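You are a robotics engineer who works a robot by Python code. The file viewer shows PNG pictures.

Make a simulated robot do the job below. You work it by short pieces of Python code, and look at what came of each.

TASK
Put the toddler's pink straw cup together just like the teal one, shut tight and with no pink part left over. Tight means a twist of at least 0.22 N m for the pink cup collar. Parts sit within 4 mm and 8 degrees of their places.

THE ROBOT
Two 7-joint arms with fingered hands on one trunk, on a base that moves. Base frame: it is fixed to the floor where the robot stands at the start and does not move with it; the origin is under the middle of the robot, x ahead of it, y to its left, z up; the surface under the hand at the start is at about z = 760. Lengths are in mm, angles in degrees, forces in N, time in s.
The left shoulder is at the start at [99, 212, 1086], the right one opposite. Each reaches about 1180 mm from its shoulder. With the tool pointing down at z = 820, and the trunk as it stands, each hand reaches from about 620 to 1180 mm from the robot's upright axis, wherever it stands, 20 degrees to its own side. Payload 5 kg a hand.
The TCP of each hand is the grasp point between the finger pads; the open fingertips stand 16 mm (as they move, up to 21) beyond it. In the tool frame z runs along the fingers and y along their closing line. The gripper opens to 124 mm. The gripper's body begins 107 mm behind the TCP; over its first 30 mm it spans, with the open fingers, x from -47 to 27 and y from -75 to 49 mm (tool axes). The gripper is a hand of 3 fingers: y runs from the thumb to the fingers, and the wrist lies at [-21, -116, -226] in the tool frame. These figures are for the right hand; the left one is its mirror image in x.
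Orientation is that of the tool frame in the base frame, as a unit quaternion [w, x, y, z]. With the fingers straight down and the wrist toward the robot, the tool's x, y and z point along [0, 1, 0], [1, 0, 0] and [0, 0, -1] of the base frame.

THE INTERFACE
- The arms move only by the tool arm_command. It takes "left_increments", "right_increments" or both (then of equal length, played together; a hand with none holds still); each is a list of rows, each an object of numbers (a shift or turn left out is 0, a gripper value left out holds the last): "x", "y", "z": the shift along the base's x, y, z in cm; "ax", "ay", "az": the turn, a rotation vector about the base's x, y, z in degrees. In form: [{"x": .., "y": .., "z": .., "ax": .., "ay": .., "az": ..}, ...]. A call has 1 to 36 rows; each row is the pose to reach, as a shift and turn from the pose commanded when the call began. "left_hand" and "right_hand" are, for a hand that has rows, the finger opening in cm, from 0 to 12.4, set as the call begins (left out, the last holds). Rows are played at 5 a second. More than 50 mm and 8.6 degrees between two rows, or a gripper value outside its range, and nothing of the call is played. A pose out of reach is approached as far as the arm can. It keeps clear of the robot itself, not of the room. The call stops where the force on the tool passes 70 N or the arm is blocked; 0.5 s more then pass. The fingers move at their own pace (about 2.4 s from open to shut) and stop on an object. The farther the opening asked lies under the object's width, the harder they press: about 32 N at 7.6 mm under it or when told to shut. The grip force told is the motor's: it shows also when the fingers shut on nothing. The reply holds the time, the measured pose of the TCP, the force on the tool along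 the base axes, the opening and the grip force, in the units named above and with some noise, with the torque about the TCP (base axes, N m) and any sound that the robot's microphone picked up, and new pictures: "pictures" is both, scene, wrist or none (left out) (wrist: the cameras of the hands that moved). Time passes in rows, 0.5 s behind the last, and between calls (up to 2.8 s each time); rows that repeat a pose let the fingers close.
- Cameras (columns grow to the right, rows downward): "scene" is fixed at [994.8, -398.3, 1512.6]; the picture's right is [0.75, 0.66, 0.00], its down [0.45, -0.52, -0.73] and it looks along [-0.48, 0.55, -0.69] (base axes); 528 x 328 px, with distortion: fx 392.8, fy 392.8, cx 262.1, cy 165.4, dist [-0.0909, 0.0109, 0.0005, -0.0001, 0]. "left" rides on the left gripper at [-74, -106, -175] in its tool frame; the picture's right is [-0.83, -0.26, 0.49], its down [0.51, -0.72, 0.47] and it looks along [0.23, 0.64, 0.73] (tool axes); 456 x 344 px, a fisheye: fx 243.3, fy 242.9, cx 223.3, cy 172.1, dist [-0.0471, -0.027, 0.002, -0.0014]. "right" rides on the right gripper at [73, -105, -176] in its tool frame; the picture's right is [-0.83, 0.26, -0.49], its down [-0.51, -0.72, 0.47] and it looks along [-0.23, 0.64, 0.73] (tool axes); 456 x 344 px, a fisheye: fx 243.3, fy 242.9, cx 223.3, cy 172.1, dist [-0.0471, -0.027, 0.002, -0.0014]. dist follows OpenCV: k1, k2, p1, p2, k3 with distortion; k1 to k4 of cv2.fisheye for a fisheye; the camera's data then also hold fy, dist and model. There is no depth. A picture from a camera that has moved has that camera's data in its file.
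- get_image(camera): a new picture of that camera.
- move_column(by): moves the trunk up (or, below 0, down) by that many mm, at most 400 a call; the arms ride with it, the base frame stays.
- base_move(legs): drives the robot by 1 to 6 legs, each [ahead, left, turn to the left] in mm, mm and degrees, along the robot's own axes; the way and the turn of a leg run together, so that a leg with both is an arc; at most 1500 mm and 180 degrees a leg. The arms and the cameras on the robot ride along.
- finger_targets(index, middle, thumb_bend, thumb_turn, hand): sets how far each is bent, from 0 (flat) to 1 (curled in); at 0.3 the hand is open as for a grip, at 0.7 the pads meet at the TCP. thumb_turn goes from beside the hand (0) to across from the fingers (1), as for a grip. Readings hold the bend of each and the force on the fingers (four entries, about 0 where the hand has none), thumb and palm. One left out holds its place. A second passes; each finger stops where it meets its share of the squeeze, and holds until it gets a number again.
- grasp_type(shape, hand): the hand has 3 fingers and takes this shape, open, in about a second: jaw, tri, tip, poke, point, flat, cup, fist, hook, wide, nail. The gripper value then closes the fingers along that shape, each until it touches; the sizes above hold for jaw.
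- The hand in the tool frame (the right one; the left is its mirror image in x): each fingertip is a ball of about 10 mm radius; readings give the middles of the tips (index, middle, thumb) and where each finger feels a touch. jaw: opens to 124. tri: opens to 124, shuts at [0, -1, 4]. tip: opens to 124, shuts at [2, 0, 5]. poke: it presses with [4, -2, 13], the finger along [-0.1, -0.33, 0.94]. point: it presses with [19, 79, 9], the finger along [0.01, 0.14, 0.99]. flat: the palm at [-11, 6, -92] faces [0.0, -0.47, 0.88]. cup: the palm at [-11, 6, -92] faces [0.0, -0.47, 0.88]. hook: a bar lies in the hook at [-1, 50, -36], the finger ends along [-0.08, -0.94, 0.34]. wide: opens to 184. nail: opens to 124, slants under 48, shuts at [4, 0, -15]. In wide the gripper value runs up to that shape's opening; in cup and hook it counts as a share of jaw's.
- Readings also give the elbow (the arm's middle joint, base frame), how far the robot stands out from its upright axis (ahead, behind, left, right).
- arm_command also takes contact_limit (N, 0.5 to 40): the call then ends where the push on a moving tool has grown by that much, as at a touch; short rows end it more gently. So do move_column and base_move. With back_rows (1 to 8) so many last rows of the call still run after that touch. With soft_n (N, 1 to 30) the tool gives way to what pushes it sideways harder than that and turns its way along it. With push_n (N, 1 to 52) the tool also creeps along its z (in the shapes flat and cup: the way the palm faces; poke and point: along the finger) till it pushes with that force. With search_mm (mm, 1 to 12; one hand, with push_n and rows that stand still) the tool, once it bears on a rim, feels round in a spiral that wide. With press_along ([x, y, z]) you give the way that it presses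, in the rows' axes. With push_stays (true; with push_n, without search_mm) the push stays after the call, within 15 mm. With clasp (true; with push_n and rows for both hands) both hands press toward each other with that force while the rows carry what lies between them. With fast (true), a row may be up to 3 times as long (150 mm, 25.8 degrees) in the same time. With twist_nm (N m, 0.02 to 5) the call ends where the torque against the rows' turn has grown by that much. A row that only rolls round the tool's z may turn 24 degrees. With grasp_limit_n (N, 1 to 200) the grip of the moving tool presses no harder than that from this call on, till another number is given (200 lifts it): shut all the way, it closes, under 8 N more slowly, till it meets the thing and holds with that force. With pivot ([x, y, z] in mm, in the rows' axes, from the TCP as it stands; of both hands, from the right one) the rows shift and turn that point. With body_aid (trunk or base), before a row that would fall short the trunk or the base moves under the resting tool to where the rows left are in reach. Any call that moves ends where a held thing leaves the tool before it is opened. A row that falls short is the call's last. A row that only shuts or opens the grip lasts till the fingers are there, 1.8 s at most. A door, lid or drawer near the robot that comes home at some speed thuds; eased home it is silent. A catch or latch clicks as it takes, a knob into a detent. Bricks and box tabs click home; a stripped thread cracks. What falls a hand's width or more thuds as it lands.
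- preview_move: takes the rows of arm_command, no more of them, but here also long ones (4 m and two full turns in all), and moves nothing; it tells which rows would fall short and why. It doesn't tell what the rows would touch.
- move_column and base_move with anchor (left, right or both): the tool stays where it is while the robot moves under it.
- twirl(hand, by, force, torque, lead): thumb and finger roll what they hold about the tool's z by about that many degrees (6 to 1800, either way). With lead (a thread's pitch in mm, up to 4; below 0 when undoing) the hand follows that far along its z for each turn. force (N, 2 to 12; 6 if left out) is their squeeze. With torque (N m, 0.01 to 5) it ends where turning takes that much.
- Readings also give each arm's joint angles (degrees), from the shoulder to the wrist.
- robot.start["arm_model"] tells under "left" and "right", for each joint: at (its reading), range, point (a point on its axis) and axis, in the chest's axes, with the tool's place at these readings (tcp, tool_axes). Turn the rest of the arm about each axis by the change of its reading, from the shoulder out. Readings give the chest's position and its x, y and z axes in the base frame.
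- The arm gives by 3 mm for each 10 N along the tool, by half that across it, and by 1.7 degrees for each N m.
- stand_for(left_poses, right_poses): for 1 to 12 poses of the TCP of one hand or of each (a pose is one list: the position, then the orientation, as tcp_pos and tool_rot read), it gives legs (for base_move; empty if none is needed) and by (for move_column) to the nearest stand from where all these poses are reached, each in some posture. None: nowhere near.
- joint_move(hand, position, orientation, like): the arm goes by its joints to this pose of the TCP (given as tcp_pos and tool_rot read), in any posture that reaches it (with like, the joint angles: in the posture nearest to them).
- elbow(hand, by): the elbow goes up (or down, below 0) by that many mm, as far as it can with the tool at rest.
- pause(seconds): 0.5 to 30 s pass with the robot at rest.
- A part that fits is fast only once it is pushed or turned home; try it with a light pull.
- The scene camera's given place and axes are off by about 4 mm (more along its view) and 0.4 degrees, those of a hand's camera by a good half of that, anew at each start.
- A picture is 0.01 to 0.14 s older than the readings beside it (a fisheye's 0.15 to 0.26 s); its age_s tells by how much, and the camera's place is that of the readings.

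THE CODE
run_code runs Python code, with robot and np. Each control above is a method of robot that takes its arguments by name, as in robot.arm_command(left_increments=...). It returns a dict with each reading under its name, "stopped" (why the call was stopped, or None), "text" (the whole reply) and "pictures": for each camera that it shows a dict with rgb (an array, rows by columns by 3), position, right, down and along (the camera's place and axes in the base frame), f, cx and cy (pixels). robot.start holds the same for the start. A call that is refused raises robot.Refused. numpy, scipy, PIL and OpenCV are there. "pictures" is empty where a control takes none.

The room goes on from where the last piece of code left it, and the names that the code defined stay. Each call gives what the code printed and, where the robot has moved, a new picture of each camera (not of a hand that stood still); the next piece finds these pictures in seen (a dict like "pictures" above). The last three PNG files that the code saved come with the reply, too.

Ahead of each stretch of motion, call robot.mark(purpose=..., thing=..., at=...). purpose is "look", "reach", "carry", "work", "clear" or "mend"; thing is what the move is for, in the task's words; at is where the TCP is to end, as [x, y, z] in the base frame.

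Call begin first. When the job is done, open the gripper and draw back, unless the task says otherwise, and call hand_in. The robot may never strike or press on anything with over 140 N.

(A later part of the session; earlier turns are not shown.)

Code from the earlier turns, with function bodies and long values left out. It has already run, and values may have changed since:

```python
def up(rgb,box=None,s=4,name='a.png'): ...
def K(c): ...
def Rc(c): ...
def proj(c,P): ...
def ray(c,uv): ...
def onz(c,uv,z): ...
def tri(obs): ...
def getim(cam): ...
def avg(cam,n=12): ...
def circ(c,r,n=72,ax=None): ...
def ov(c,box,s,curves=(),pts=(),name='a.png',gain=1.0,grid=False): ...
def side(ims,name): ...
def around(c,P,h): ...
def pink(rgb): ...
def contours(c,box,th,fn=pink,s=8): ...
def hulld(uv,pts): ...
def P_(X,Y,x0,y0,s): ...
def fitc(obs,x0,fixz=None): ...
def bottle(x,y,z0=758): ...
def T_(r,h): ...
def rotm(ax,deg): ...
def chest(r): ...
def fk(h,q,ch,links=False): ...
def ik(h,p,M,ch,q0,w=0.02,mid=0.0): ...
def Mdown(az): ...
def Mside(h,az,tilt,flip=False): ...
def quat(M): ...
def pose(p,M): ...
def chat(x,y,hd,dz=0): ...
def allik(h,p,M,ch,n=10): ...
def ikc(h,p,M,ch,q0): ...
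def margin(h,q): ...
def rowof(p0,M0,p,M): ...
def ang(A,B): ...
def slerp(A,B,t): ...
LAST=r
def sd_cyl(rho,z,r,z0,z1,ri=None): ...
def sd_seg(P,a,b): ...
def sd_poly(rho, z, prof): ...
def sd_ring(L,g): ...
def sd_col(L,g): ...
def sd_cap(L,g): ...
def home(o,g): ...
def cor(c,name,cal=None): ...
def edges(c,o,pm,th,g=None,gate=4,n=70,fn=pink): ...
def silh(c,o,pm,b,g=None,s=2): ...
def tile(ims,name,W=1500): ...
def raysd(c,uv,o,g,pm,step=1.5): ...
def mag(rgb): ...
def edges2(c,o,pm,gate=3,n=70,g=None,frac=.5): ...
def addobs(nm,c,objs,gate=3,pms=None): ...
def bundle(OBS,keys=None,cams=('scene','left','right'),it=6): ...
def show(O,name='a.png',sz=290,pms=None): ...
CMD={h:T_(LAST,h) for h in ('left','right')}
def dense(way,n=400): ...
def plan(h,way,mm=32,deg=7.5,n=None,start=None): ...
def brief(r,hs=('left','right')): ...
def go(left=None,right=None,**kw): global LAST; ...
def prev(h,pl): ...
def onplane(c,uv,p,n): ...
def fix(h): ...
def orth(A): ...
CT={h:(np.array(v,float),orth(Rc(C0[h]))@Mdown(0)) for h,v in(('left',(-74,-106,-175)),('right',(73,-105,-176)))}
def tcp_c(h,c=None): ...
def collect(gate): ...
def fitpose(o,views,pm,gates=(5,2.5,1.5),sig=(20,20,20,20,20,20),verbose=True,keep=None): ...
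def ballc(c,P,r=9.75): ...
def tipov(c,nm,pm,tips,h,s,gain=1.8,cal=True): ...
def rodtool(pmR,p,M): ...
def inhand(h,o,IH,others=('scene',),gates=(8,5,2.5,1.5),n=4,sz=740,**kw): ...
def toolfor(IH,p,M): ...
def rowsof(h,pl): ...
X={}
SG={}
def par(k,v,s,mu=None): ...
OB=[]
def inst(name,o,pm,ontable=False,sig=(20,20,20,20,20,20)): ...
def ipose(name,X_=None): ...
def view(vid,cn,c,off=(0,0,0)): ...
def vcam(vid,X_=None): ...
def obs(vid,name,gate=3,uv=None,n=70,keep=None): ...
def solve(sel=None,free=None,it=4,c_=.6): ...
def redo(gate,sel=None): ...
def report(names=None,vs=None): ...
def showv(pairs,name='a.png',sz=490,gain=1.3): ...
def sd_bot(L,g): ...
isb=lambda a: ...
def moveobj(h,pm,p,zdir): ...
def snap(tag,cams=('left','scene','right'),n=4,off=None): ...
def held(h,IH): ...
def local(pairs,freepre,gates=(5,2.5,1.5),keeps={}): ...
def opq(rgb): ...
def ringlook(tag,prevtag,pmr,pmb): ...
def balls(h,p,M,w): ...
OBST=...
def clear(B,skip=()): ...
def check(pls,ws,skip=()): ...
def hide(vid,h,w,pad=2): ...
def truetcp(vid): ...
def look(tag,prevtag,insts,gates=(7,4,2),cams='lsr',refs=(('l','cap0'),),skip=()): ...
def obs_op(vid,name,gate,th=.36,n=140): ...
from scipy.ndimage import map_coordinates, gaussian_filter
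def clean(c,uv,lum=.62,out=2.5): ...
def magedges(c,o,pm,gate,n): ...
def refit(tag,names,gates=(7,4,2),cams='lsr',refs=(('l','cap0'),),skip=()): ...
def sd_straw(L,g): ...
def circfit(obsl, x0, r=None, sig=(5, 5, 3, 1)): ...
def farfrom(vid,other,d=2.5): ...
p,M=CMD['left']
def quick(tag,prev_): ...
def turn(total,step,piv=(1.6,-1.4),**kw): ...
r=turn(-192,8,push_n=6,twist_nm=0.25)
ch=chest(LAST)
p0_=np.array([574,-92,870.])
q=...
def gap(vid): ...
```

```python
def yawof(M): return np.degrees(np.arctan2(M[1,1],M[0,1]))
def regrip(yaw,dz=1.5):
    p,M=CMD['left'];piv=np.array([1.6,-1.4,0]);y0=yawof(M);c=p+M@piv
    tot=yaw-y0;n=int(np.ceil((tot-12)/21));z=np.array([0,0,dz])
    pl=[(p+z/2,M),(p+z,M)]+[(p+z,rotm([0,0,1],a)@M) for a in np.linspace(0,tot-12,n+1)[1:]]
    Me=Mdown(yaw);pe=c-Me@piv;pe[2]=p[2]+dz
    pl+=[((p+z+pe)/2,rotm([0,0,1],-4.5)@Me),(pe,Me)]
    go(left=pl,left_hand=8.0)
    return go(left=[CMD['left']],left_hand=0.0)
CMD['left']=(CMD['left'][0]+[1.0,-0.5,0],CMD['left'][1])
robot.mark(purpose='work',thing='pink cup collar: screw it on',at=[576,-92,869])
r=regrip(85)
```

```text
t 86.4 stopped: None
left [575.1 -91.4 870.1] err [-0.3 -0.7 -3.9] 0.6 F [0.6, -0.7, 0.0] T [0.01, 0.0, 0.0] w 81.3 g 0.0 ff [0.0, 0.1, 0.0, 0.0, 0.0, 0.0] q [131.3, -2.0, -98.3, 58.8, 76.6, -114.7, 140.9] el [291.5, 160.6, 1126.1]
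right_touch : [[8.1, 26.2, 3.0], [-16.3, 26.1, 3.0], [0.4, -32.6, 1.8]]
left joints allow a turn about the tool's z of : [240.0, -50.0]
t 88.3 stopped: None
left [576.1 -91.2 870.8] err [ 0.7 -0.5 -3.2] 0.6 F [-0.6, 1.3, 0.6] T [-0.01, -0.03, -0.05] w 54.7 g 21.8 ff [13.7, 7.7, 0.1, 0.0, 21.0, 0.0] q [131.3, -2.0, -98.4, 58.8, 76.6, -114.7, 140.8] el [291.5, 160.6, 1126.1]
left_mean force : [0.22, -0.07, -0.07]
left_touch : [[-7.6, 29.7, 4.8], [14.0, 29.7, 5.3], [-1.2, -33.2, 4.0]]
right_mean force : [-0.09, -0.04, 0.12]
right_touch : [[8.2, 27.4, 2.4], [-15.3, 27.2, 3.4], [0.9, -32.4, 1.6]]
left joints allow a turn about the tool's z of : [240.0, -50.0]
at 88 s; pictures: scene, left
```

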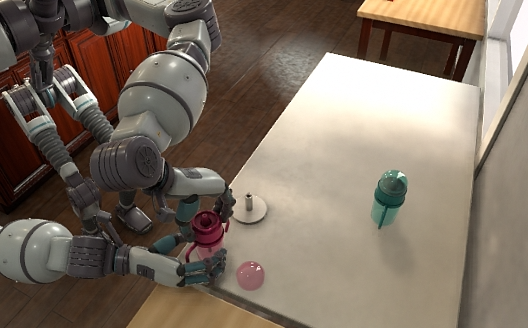

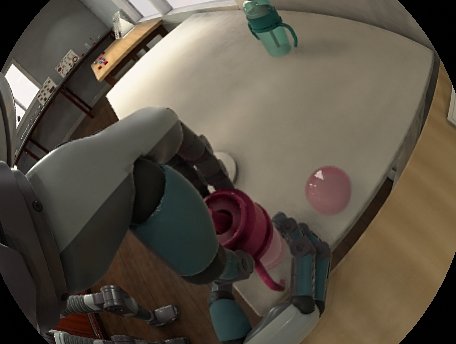

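```python
CMD['left']=(T_(LAST,'left')[0],CMD['left'][1])
r=turn(-190,8.3,push_n=5,twist_nm=0.2)
quick('31','30');print(gap('r31'))
```

```text
t 93.4 stopped: None
left [572.4 -93.6 866.7] err [0. 0. 0.] 0.0 F [-1.4, -0.1, 5.3] T [0.0, -0.02, 0.04] w 54.6 g 21.9 ff [15.0, 8.1, 0.1, 0.0, 21.8, 0.1] q [119.5, 14.1, -76.0, 60.5, 110.3, -79.1, -61.3] el [285.9, 297.9, 1039.6]
left_touch : [[-6.6, 31.6, 4.9], [13.1, 29.4, 5.2], [-1.8, -34.0, 3.8]]
right_touch : [[7.7, 27.3, 3.0], [-15.0, 26.5, 2.4], [1.3, -32.0, 1.5]]
left joints allow a turn about the tool's z of : [50.0, -230.0]
yaw -104.9 tilt [ 0.     0.002 -1.   ] right F,T [1.0, 0.1, -0.3] [0.02, 0.03, -0.03] [576.7, -89.4, 795.1] [14.5, 8.6, 0.0, 0.0, 21.7, 0.0]
[(np.float64(845.0), np.float64(847.2)), (np.float64(844.5), np.float64(847.0)), (np.float64(844.5), np.float64(846.5)), (np.float64(844.6), np.float64(846.6))]
at 93 s; pictures: scene, left, a.png
```

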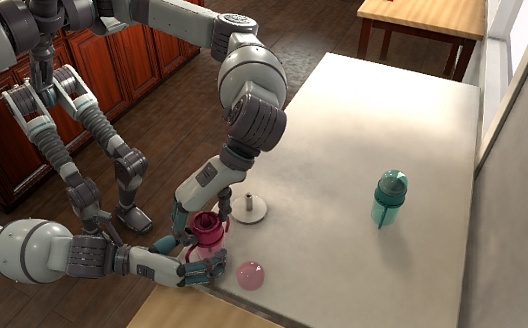

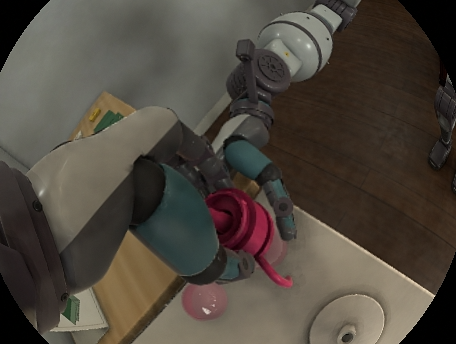

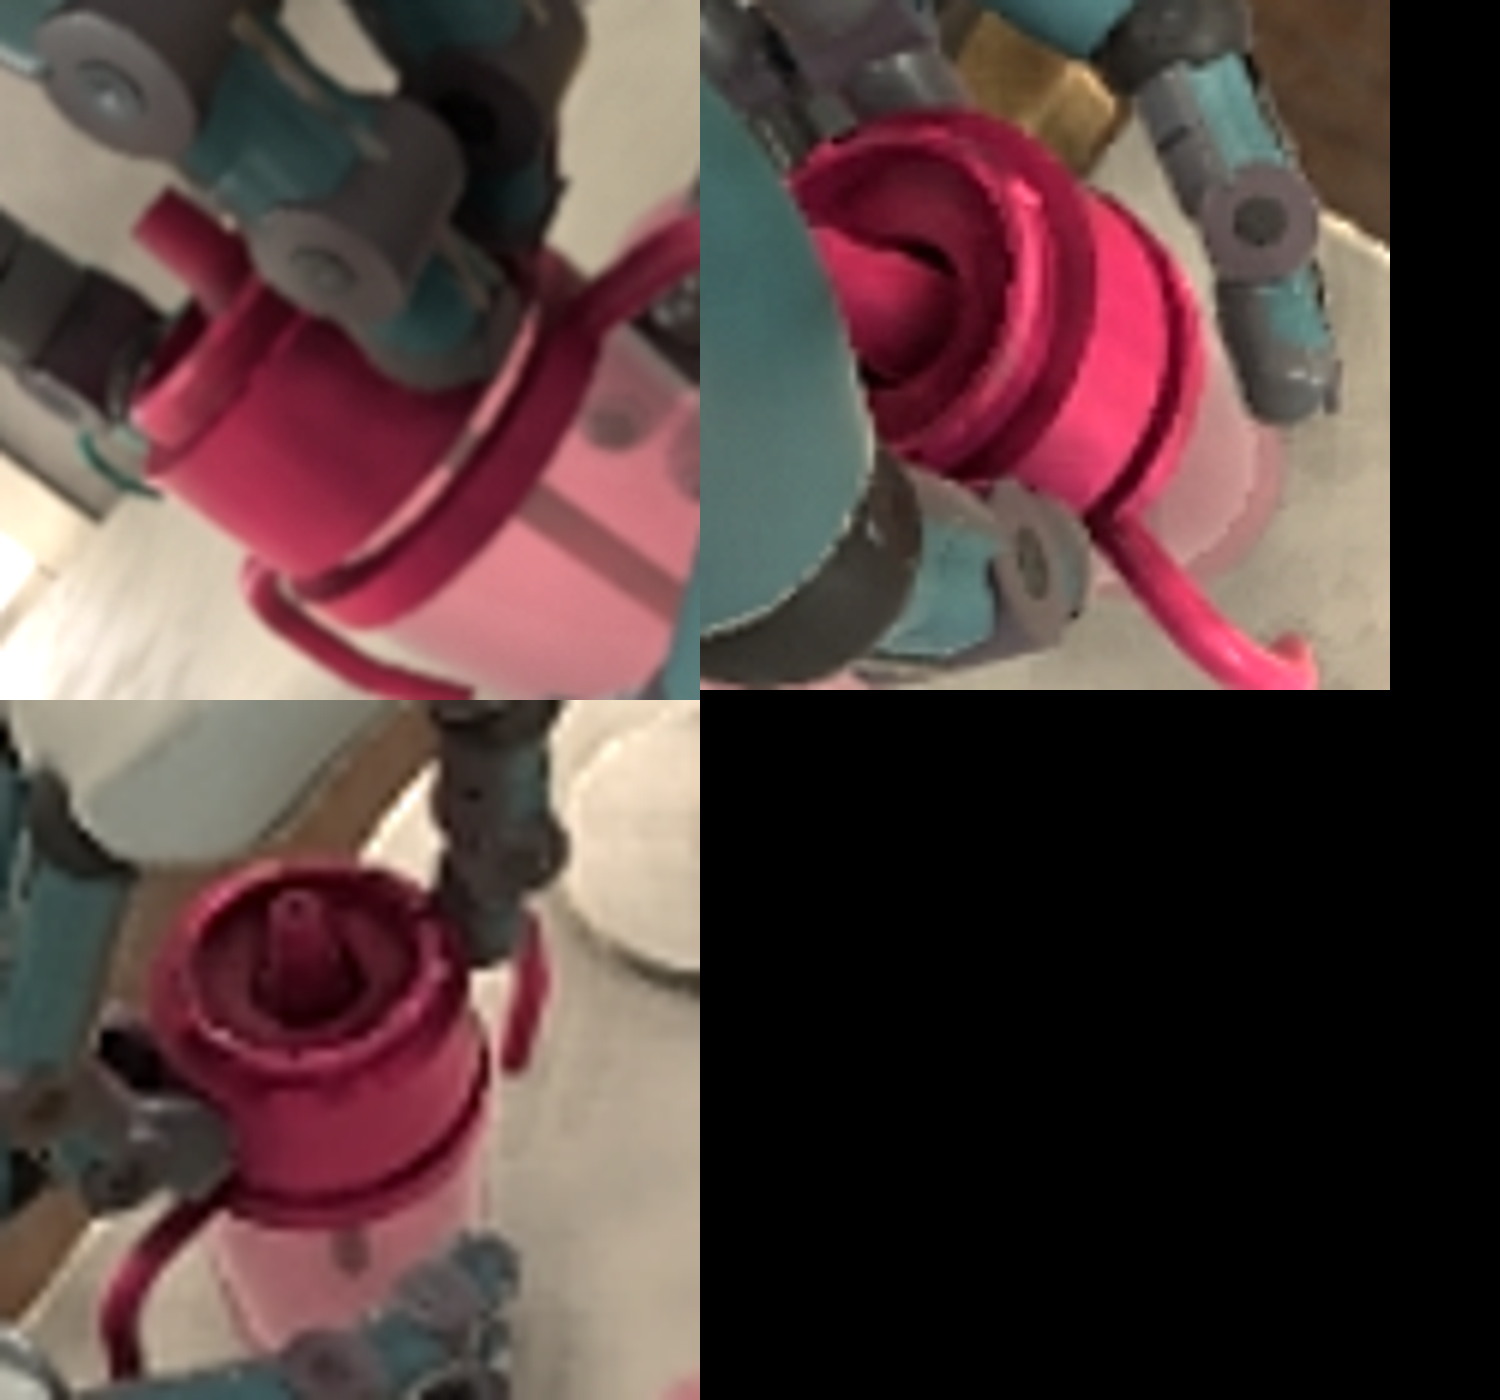

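```python
r=regrip(85,dz=4.0)
CMD['left']=(T_(LAST,'left')[0],CMD['left'][1])
r=turn(-190,6,push_n=4,twist_nm=0.15)
quick('32','31');print(gap('r32'))
```

```text
t 96.6 stopped: None
left [575.6 -90.1 869.8] err [-0.4  1.3 -0.9] 0.4 F [0.8, 0.1, 0.0] T [0.0, -0.01, 0.0] w 79.7 g 0.0 ff [0.0, 0.0, 0.0, 0.0, 0.0, 0.0] q [129.4, -2.1, -96.4, 58.2, 73.8, -115.6, 140.3] el [291.2, 160.9, 1118.5]
right_touch : [[8.5, 26.9, 2.6], [-15.0, 27.0, 3.1], [1.7, -33.1, 2.2]]
left joints allow a turn about the tool's z of : [240.0, -50.0]
t 98.1 stopped: None
left [575.5 -90.4 869.6] err [-0.5  1.  -1.1] 0.6 F [0.0, -1.3, -0.3] T [-0.05, 0.0, 0.0] w 56.6 g 22.6 ff [8.7, 4.2, 0.0, 0.0, 14.0, 0.0] q [129.4, -2.1, -96.4, 58.3, 73.8, -115.6, 140.2] el [291.2, 160.9, 1118.5]
left_mean force : [-0.21, 0.16, 0.26]
left_touch : [[-6.0, 29.0, 5.0], [12.7, 29.3, 5.4], [-1.0, -33.8, 2.9]]
right_mean force : [0.06, -0.08, 0.05]
right_touch : [[7.9, 26.6, 2.6], [-15.1, 26.4, 3.2], [1.1, -33.0, 1.7]]
left joints allow a turn about the tool's z of : [240.0, -50.0]
t 105.0 stopped: None
left [572.2 -92.4 867.7] err [0. 0. 0.] 0.0 F [-2.8, -0.6, 3.9] T [-0.04, 0.07, 0.06] w 53.6 g 22.0 ff [15.8, 9.8, 0.0, 0.0, 21.8, 0.0] q [118.5, 13.6, -75.3, 59.8, 109.6, -79.6, -61.6] el [283.7, 292.2, 1042.5]
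left_touch : [[-5.7, 30.1, 5.4], [12.6, 29.2, 4.8], [-0.8, -33.6, 3.0]]
right_touch : [[7.6, 26.7, 2.3], [-14.3, 27.0, 3.0], [1.4, -33.1, 2.0]]
left joints allow a turn about the tool's z of : [50.0, -230.0]
yaw -105.1 tilt [-0.005  0.007 -1.   ] right F,T [3.6, 0.4, 0.4] [0.01, 0.07, -0.05] [575.7, -89.6, 796.5] [15.2, 8.5, 0.1, 0.1, 21.3, 0.0]
[(np.float64(837.1), np.float64(840.9)), (np.float64(838.3), np.float64(859.9)), (np.float64(850.4), np.float64(858.6)), (np.float64(852.0), np.float64(855.6))]
at 105 s; pictures: scene, a.png
```

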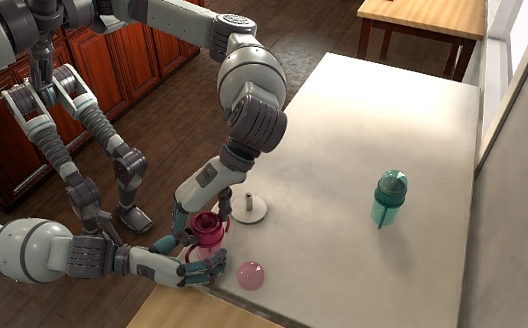

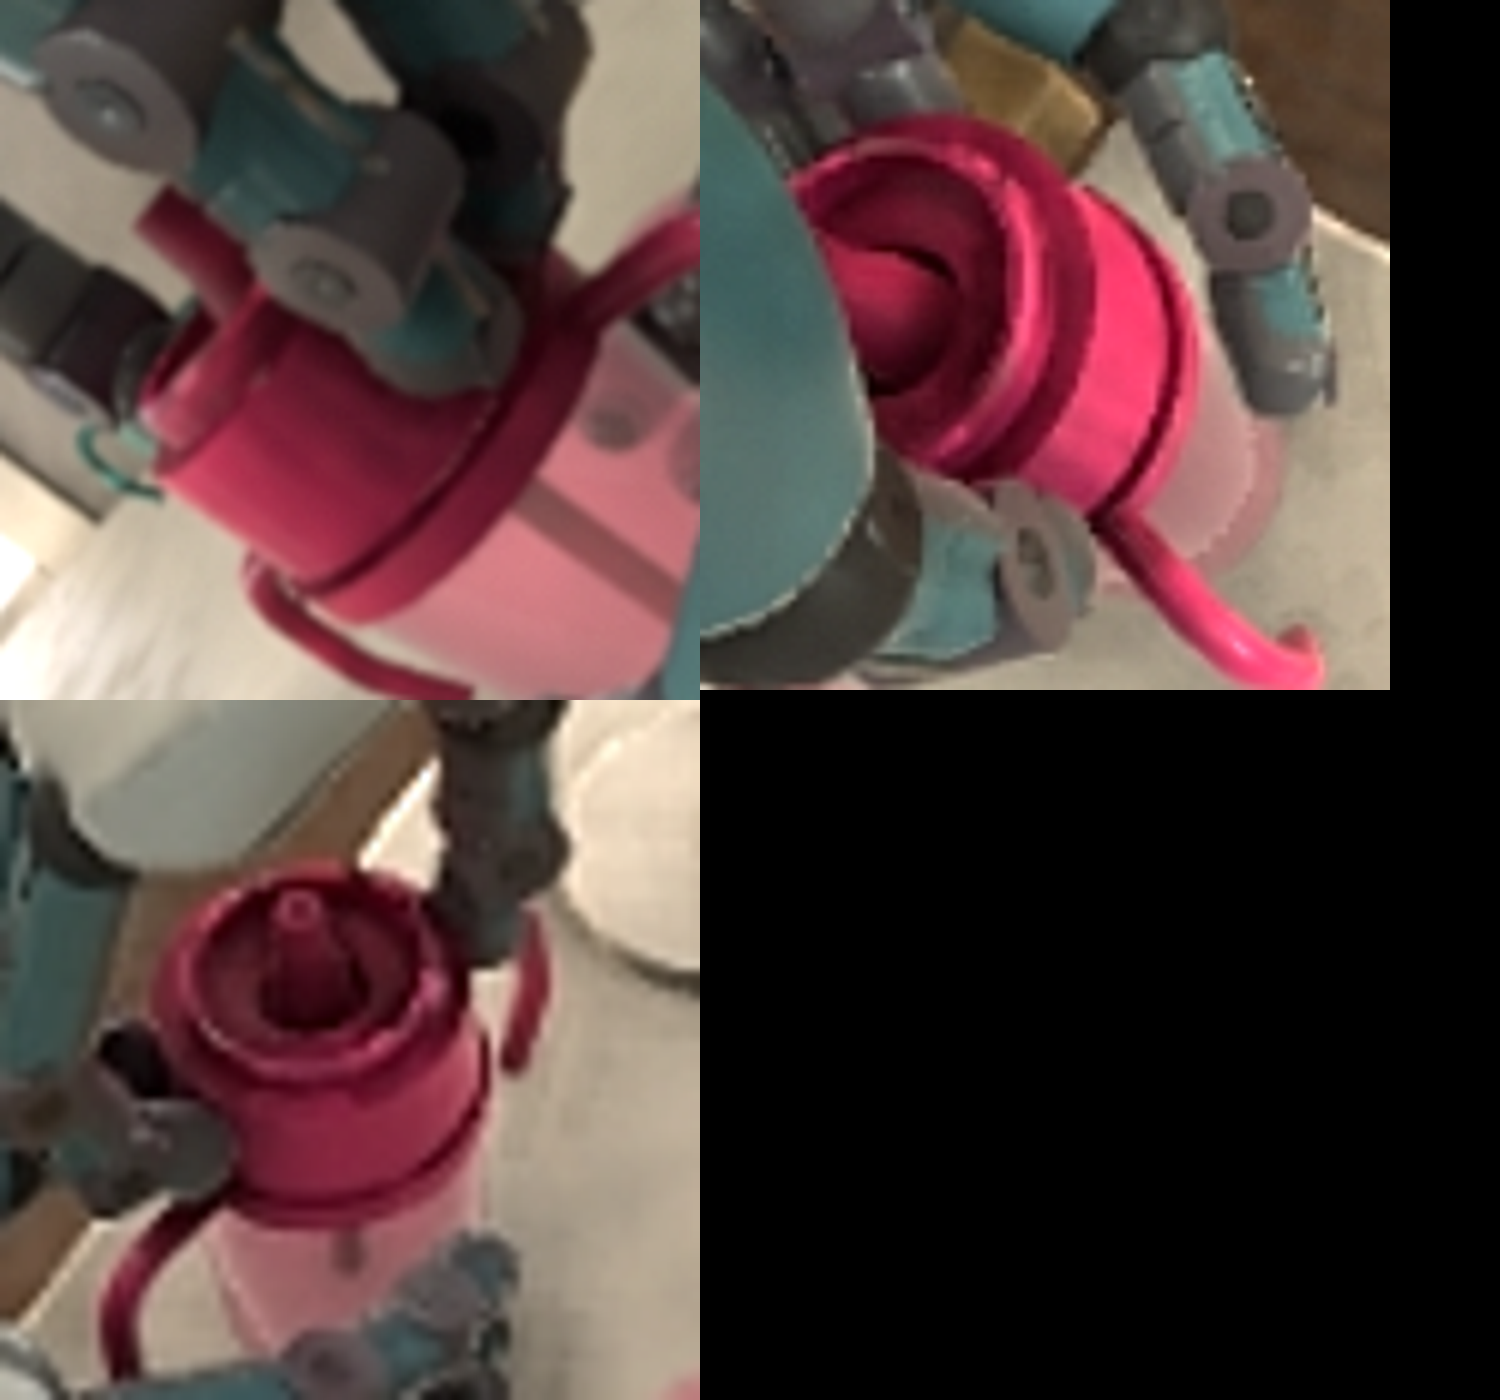

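```python
r=regrip(80,dz=3.0)
CMD['left']=(T_(LAST,'left')[0],CMD['left'][1])
r=turn(-162,4.5,push_n=4,twist_nm=0.18)
quick('33','32')
```

```text
t 108.2 stopped: None
left [576.2 -91.2 867. ] err [ 0.3 -0.8 -3.7] 0.4 F [-0.2, -0.7, 0.5] T [0.02, 0.04, 0.02] w 80.9 g 0.0 ff [0.1, 0.1, 0.0, 0.0, 0.1, 0.0] q [132.6, -1.7, -102.2, 60.6, 78.2, -111.1, 137.8] el [292.9, 166.0, 1141.4]
right_touch : [[9.3, 25.3, 2.1], [-15.5, 25.2, 2.6], [2.2, -33.4, 1.9]]
left joints allow a turn about the tool's z of : [240.0, -50.0]
t 109.7 stopped: None
left [576.1 -89.6 868.1] err [ 0.2  0.8 -2.6] 0.3 F [0.2, -0.4, 0.5] T [-0.04, 0.01, 0.02] w 58.6 g 22.4 ff [3.2, 0.4, 0.0, 0.1, 3.7, 0.0] q [132.6, -1.8, -102.2, 60.5, 78.1, -111.2, 137.6] el [285.0, 162.3, 1140.5]
left_mean force : [-0.04, 0.11, 0.0]
left_touch : [[-6.3, 28.0, 4.2], [12.5, 28.4, 4.7], [1.5, -35.2, 3.8]]
right_mean force : [-0.16, -0.04, -0.09]
right_touch : [[9.3, 26.0, 3.5], [-15.3, 26.0, 3.3], [1.1, -32.5, 2.8]]
left joints allow a turn about the tool's z of : [240.0, -50.0]
t 117.4 stopped: None
left [572.2 -95.1 866.3] err [0. 0. 0.] 0.0 F [-2.6, -1.2, 3.8] T [-0.05, 0.01, 0.06] w 53.9 g 22.0 ff [14.3, 7.9, 0.0, 0.0, 22.1, 0.0] q [121.4, 20.3, -82.8, 72.4, 104.4, -62.5, -34.7] el [274.6, 345.5, 1062.2]
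left_touch : [[-7.9, 28.3, 5.2], [12.6, 28.9, 4.8], [0.4, -34.5, 3.7]]
right_touch : [[8.4, 26.3, 3.2], [-15.4, 27.3, 3.4], [1.4, -32.2, 3.4]]
left joints allow a turn about the tool's z of : [80.0, -210.0]
yaw -81.7 tilt [ 0.002 -0.002 -1.   ] right F,T [3.1, 1.7, 0.6] [0.01, 0.18, -0.05] [575.8, -89.6, 796.6] [14.2, 9.0, 0.0, 0.1, 20.0, 0.0]
at 117 s; pictures: scene, left, a.png
```

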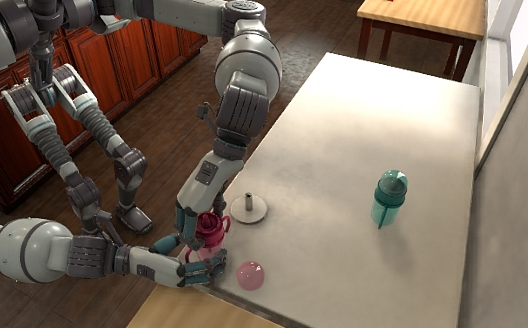

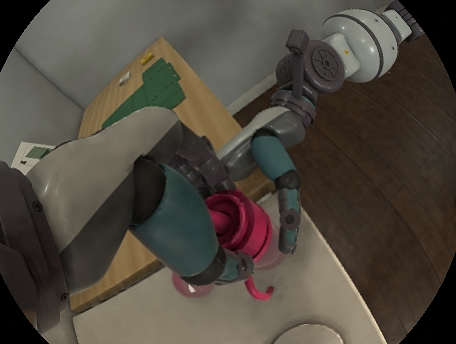

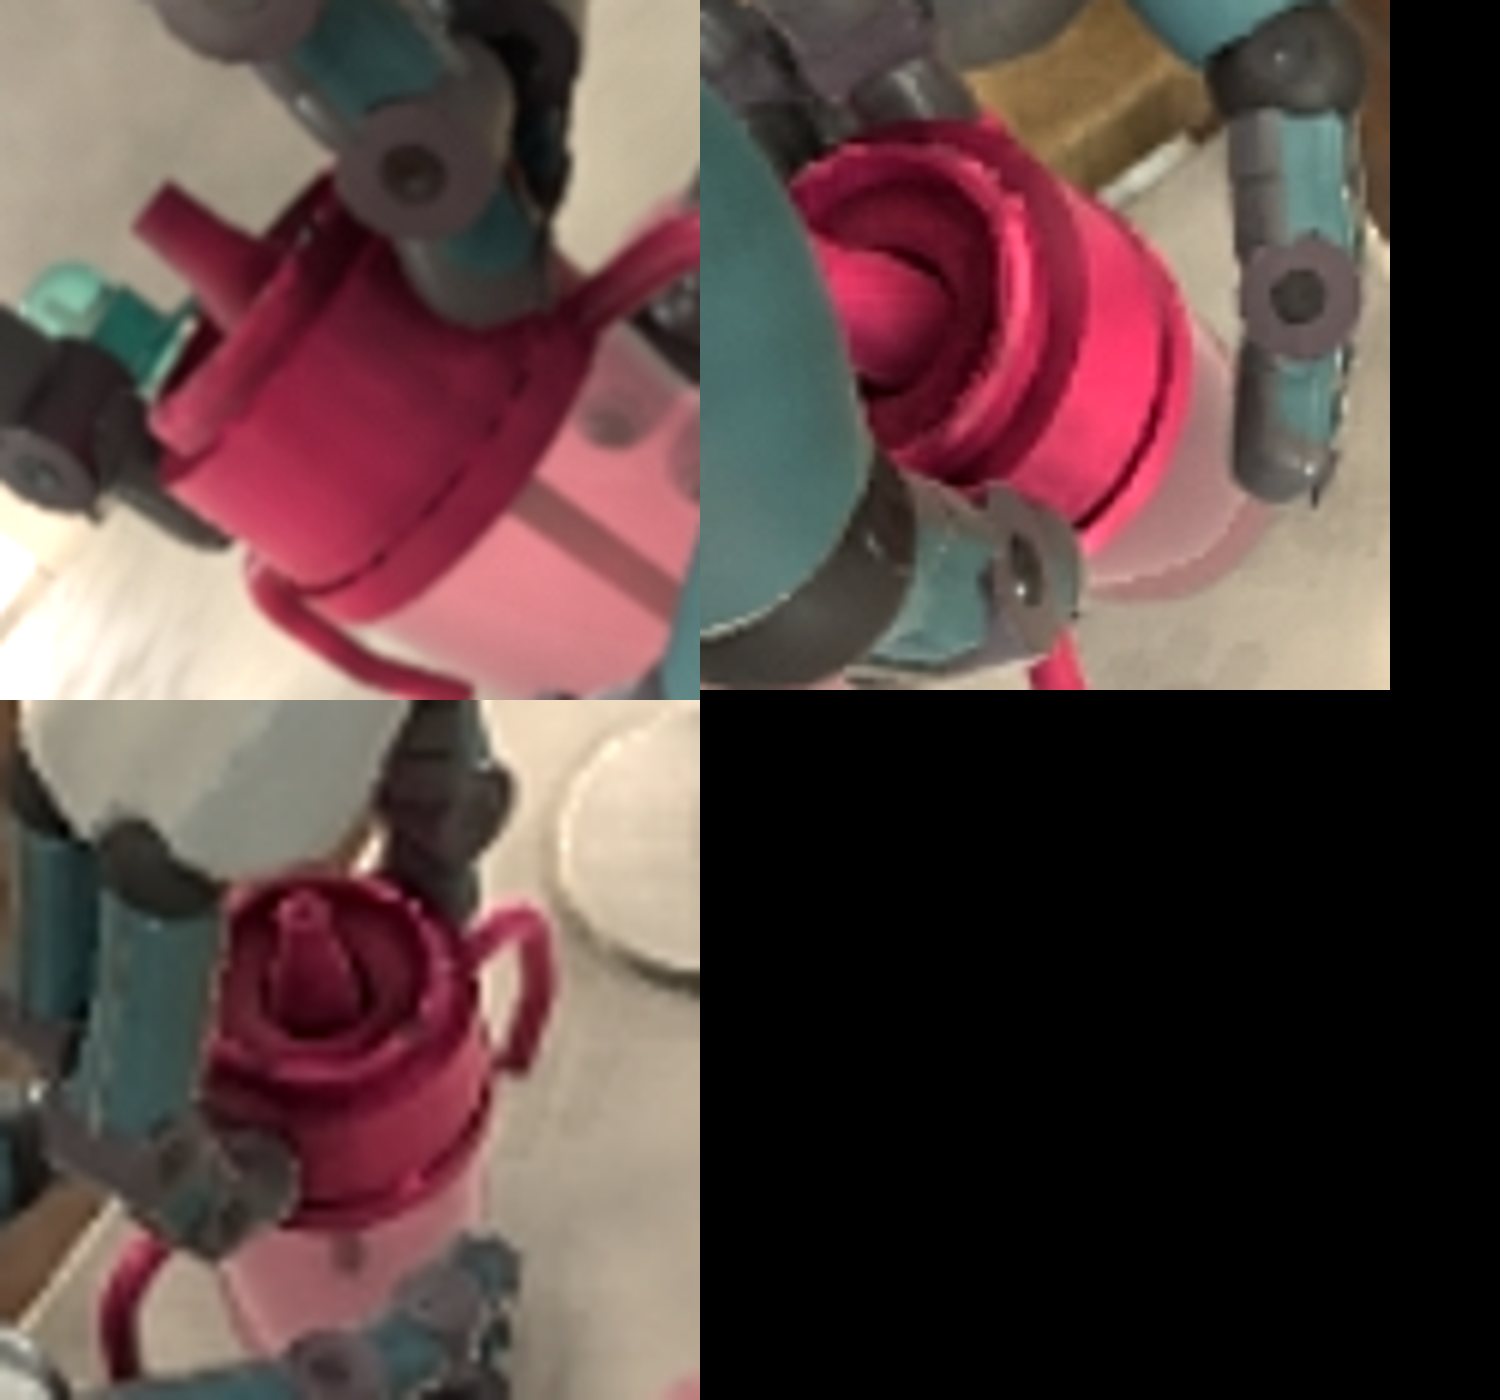

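```python
r=turn(-33,2.75,push_n=4,twist_nm=0.25)
quick('34','33')
```

```text
t 120.9 stopped: stopped in row 12 (left hand): the torque grew by the amount asked; the commanded pose is now the measured one
left [571.3 -93.6 865.8] err [0. 0. 0.] 0.0 F [-1.7, -1.1, 0.4] T [-0.02, 0.04, 0.28] w 53.5 g 22.1 ff [15.3, 8.7, 0.0, 0.0, 23.0, 0.0] q [119.4, 11.6, -76.5, 55.5, 113.1, -83.8, -71.5] el [288.2, 276.4, 1050.1]
left_touch : [[-7.6, 29.7, 5.2], [13.8, 29.1, 4.7], [-0.7, -34.6, 4.5]]
right_touch : [[8.8, 26.5, 3.1], [-14.9, 26.3, 3.3], [-0.1, -31.9, 2.9]]
left joints allow a turn about the tool's z of : [50.0, -240.0]
stopped in row 12 (left hand) : the torque grew by the amount asked; the commanded pose is now the measured one
yaw -113.7 tilt [ 0.005 -0.007 -1.   ] right F,T [0.6, 0.2, -0.5] [-0.05, 0.07, -0.27] [577.3, -90.8, 795.6] [12.6, 7.8, 0.0, 0.1, 21.4, 0.1]
at 121 s; pictures: scene, left, a.png
```

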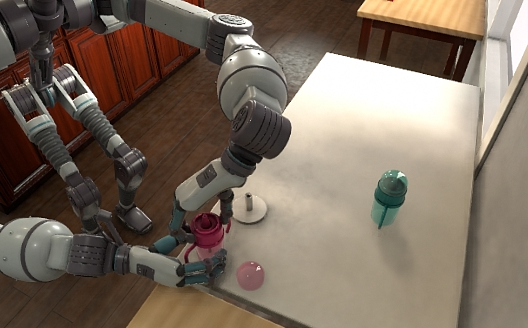

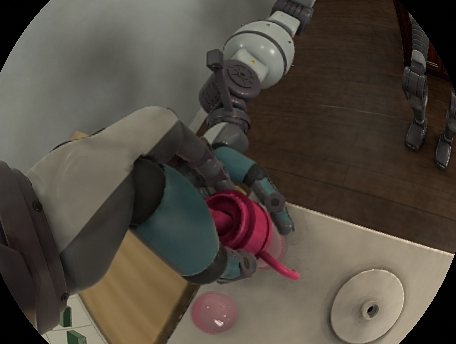

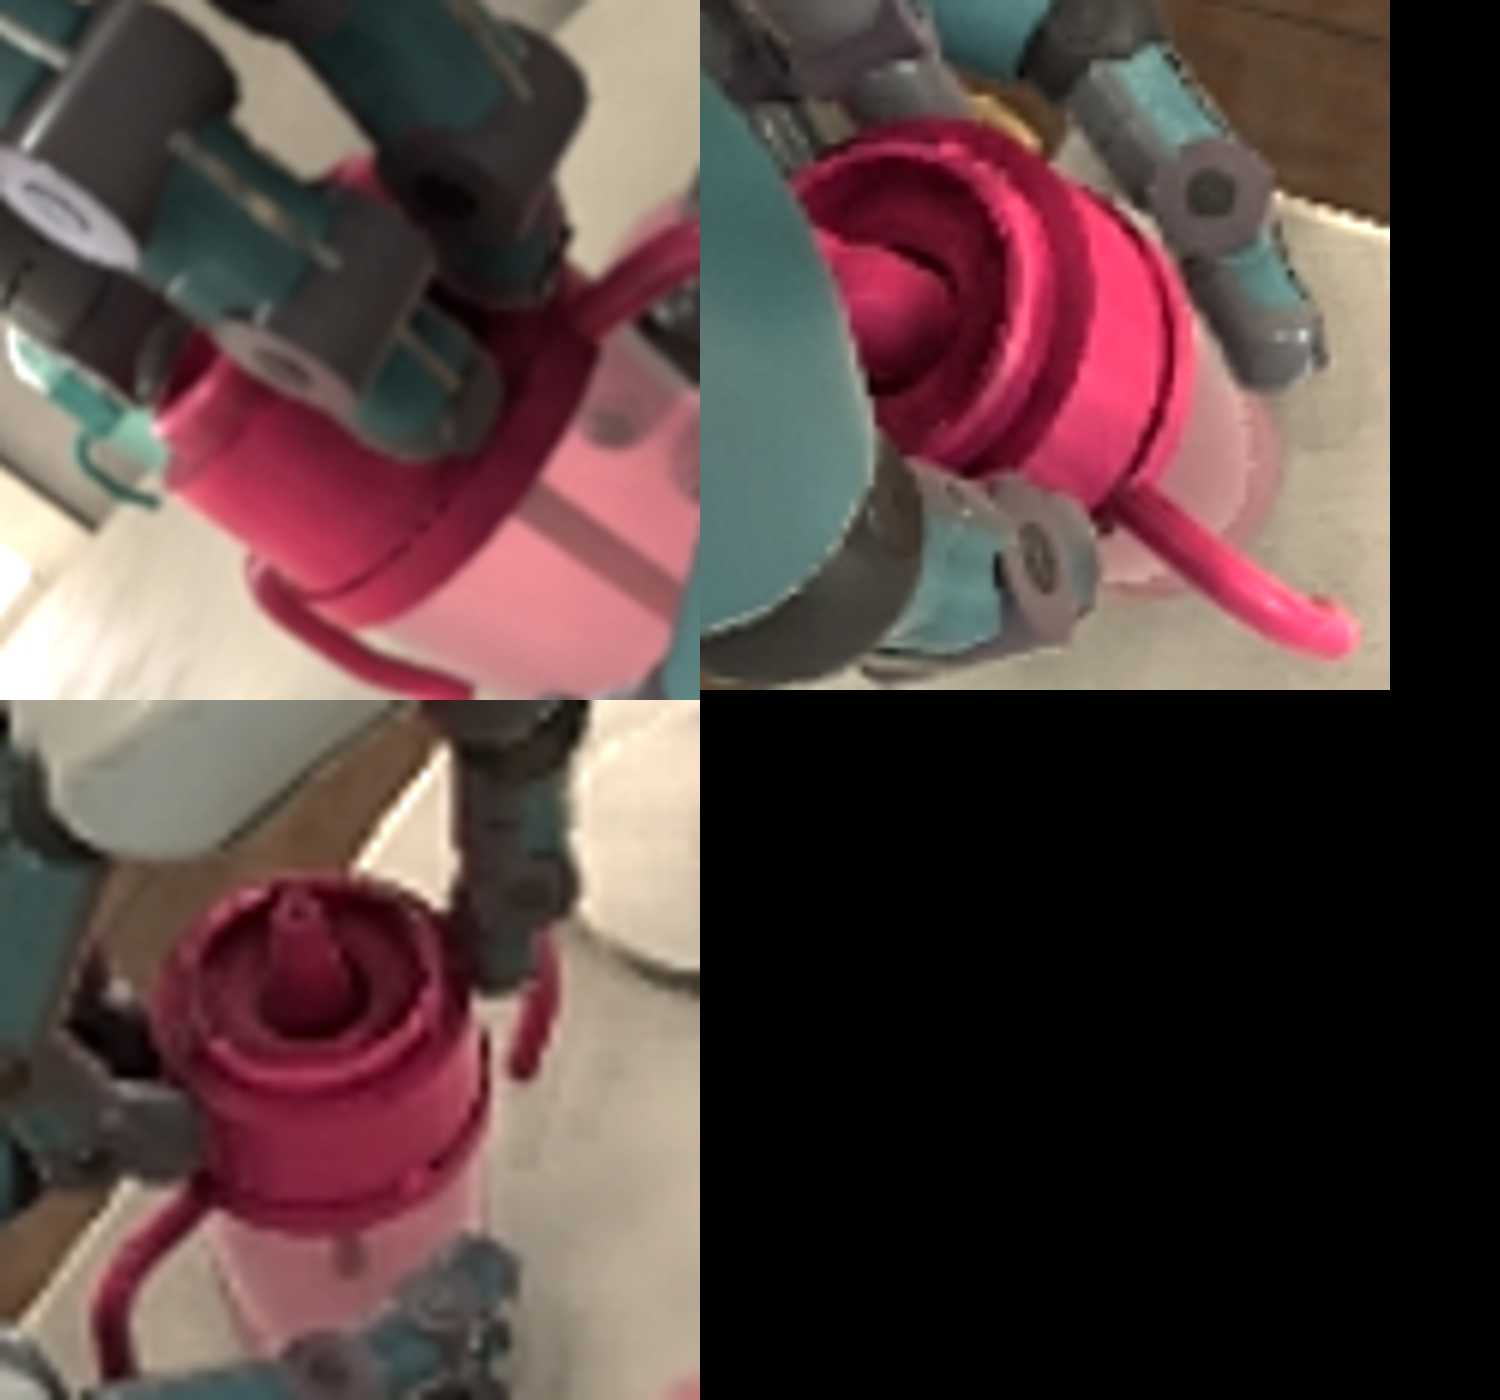

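```python
r=turn(-7,1.0,twist_nm=0.13)
```

```text
t 122.9 stopped: stopped in row 6 (left hand): the torque grew by the amount asked; the commanded pose is now the measured one
left [571.4 -93.9 865.7] err [0. 0. 0.] 0.0 F [0.2, -0.6, 0.2] T [0.04, -0.02, 0.35] w 53.5 g 21.8 ff [14.5, 9.3, 0.0, 0.0, 23.4, 0.0] q [119.4, 10.2, -76.0, 53.0, 113.3, -86.6, -75.5] el [288.3, 265.0, 1047.5]
left_touch : [[-7.3, 29.8, 5.2], [12.9, 29.6, 4.4], [0.7, -34.3, 4.7]]
right_touch : [[9.0, 27.3, 3.6], [-14.3, 26.4, 2.4], [1.5, -32.4, 1.7]]
left joints allow a turn about the tool's z of : [40.0, -250.0]
stopped in row 6 (left hand) : the torque grew by the amount asked; the commanded pose is now the measured one
yaw -117.5 tilt [ 0.002 -0.007 -1.   ] right F,T [0.5, 0.0, -0.1] [-0.01, 0.04, -0.32] [577.5, -90.9, 796.3] [12.4, 7.8, 0.0, 0.0, 21.7, 0.1]
at 123 s; pictures: scene, left
```

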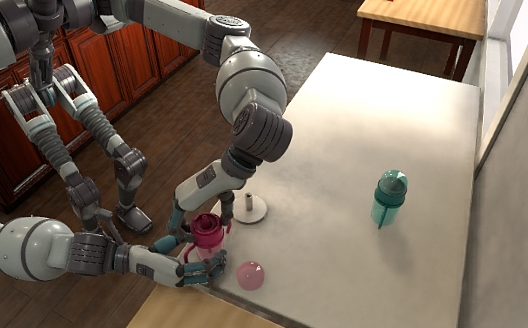

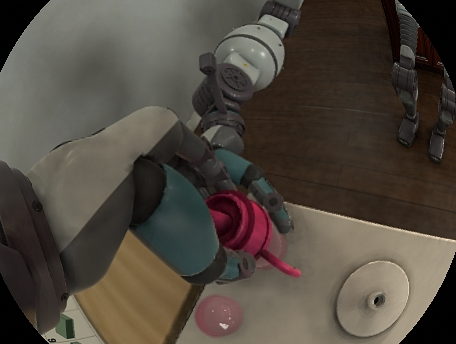

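```python
p,M=CMD['left'];CAP=ipose('cap0')[0];Mp_=Mdown(-76)
OBST.update(bot=(576,-91,35,876),spout=(576,-91,9,900));OBST.pop('col',None)
pc=CAP+[0,0,20.5]-Mp_@np.array([2,-1.5,0])
pl=[CMD['left']]*2+plan('left',[(p+[2,0,40],slerp(M,Mp_,.15)),((620,-86,920),slerp(M,Mp_,.6)),(pc+[-6,0,105],slerp(M,Mp_,.95)),(pc+[0,0,48],Mp_)],mm=26)
print(len(pl));check(dict(left=pl[4:]+plan('left',[(pc,Mp_)],start=pl[-1],mm=10)),dict(left=84,right=58));prev('left',pl)
robot.mark(purpose='reach',thing='pink cap',at=pc.round().tolist())
r=go(left=pl,left_hand=8.4)
print(r['right_torque'])
look('35','34',dict(cap=('cap',(CAP,np.eye(3)),(3,3,.5,.5,.5,0)),ring=('ring',ipose('ring28'),(3,3,1,1,1,4)),col=('col',(np.array([576,-92,843.3]),np.eye(3)),(3,3,2,1,1,0))),gates=(4,2.5,1.5),refs=(),skip=(('r','cap'),))
p,M=truetcp('l35');print('cap in tool',((ipose('cap35')[0]-p)@M).round(1))
showv([('l35',['cap35']),('s35',['col35','ring35']),('r35',['col35','ring35']),('l35',['col35','ring35'])],sz=700)
c=vcam('r17');b=(175,170,235,230);ov(c,b,14,pts=silh(c,'cap',ipose('cap0'),b,s=1),name='b.png')
```

```text
13
{'l:bot': (24, 0), 'l:hA': (58, 0), 'l:hB': (53, 0), 'l:spout': (31, 0), 'l:cap': (10, 15), 'l:table': (6, 15), 'hands': (28, 15)}
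every row is in reach
t 127.1 stopped: None
left [681.1 -79.  829.8] err [ 0.2 -0.4  0.5] 0.6 F [0.2, 1.1, 0.0] T [-0.04, 0.03, 0.01] w 82.5 g 0.2 ff [0.1, 0.0, 0.0, 0.0, 0.0, 0.0] q [119.2, 9.4, -79.1, 44.3, 105.4, -65.5, -48.1] el [291.5, 254.5, 1044.8]
right_touch : [[9.2, 27.0, 2.8], [-15.0, 26.4, 3.1], [1.5, -32.5, 2.6]]
left joints allow a turn about the tool's z of : [20.0, -150.0]
[-0.01, -0.01, 0.02]
{'l35:cap35': 0.52, 'l35:ring35': 0.63, 'l35:col35': 0.41, 's35:cap35': 0.16, 's35:ring35': 0.67, 's35:col35': 0.4, 'r35:ring35': 0.24, 'r35:col35': 0.15}
cap35 [683.  -76.9 760.8] z [-0.001 -0.001  1.   ]
ring35 [575.3 -91.8 843.3] z [ 0.019  0.065 -0.998]
col35 [579.1 -90.4 841.6] z [ 0.001 -0.012  1.   ]
l true tcp [685.8 -80.4 830.7] off [5.3, -0.2, 1.9]
r true tcp [579.6 -90.  794.9] off [2.4, -0.2, -1.7]
cap in tool [-1.8 -4.4 69.9]
at 127 s; pictures: scene, left, a.png, b.png
```

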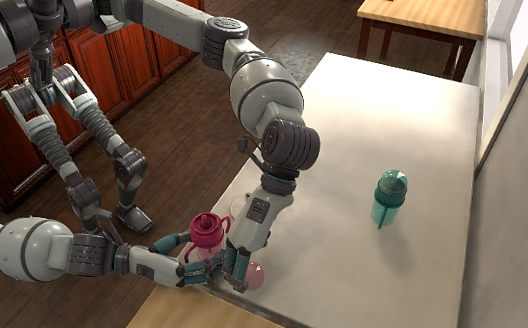

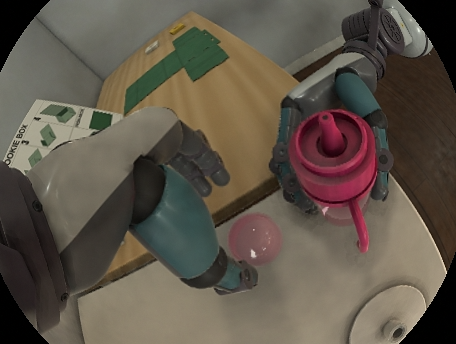

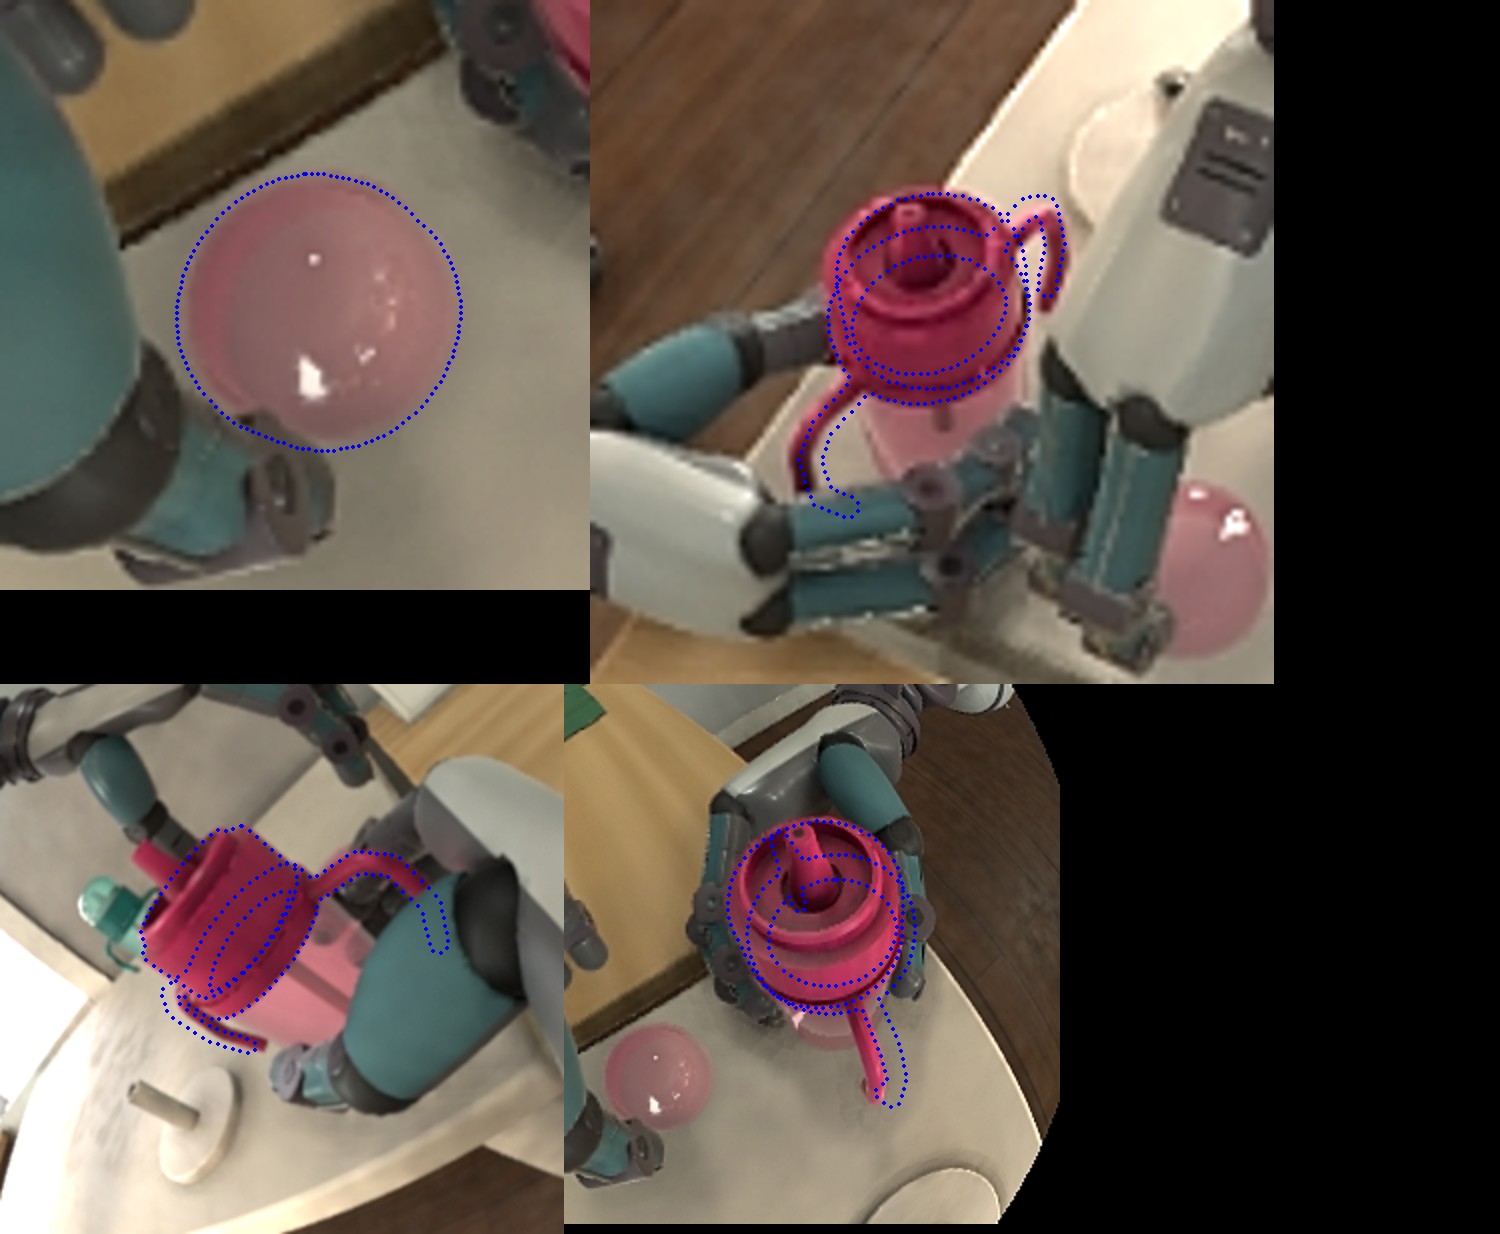

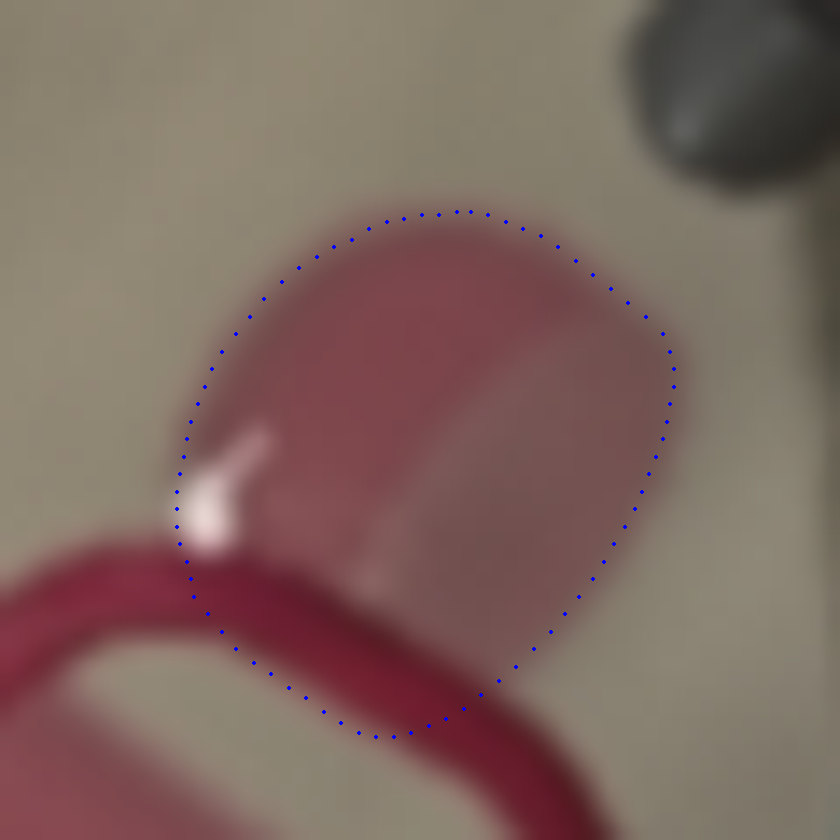

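```python
OB[:]=[a for a in OB if a[0][1:]!='35']
for i in range(6): X[f'l35~{i}']=0.;X[f'r35~{i}']=X[f'r28~{i}']*.5
for gt in(6,3,1.5):
    obs('l35','cap0',gt);SG['d:l35:cap0']=.15;m=solve(lambda a:a[0]=='l35',lambda k:k.startswith(('l35~','d:')),c_=gt/3)
p,M=truetcp('l35');print(m,p.round(1),'cap in tool',((CAP-p)@M).round(1))
cur=[circ([576,-92,843.3],32.3,60),circ([576,-92,869.8],32.3,60),circ([576,-92,875.3],26.4,60),circ([576,-92,898.7],4.2,16)]
tile([ov(vcam('l35'),(280,95,390,215),6,cur,name=None,gain=1.4),ov(vcam('r35'),(115,130,235,250),6,cur,name=None,gain=1.3),ov(vcam('s35'),(180,205,235,255),13,cur,name=None,gain=1.2)],'a.png')
```

```text
{'l35:cap0': 0.26} [684.5 -78.3 833.4] cap in tool [-1.4 -2.4 72.6]
at 127 s; pictures: a.png
```

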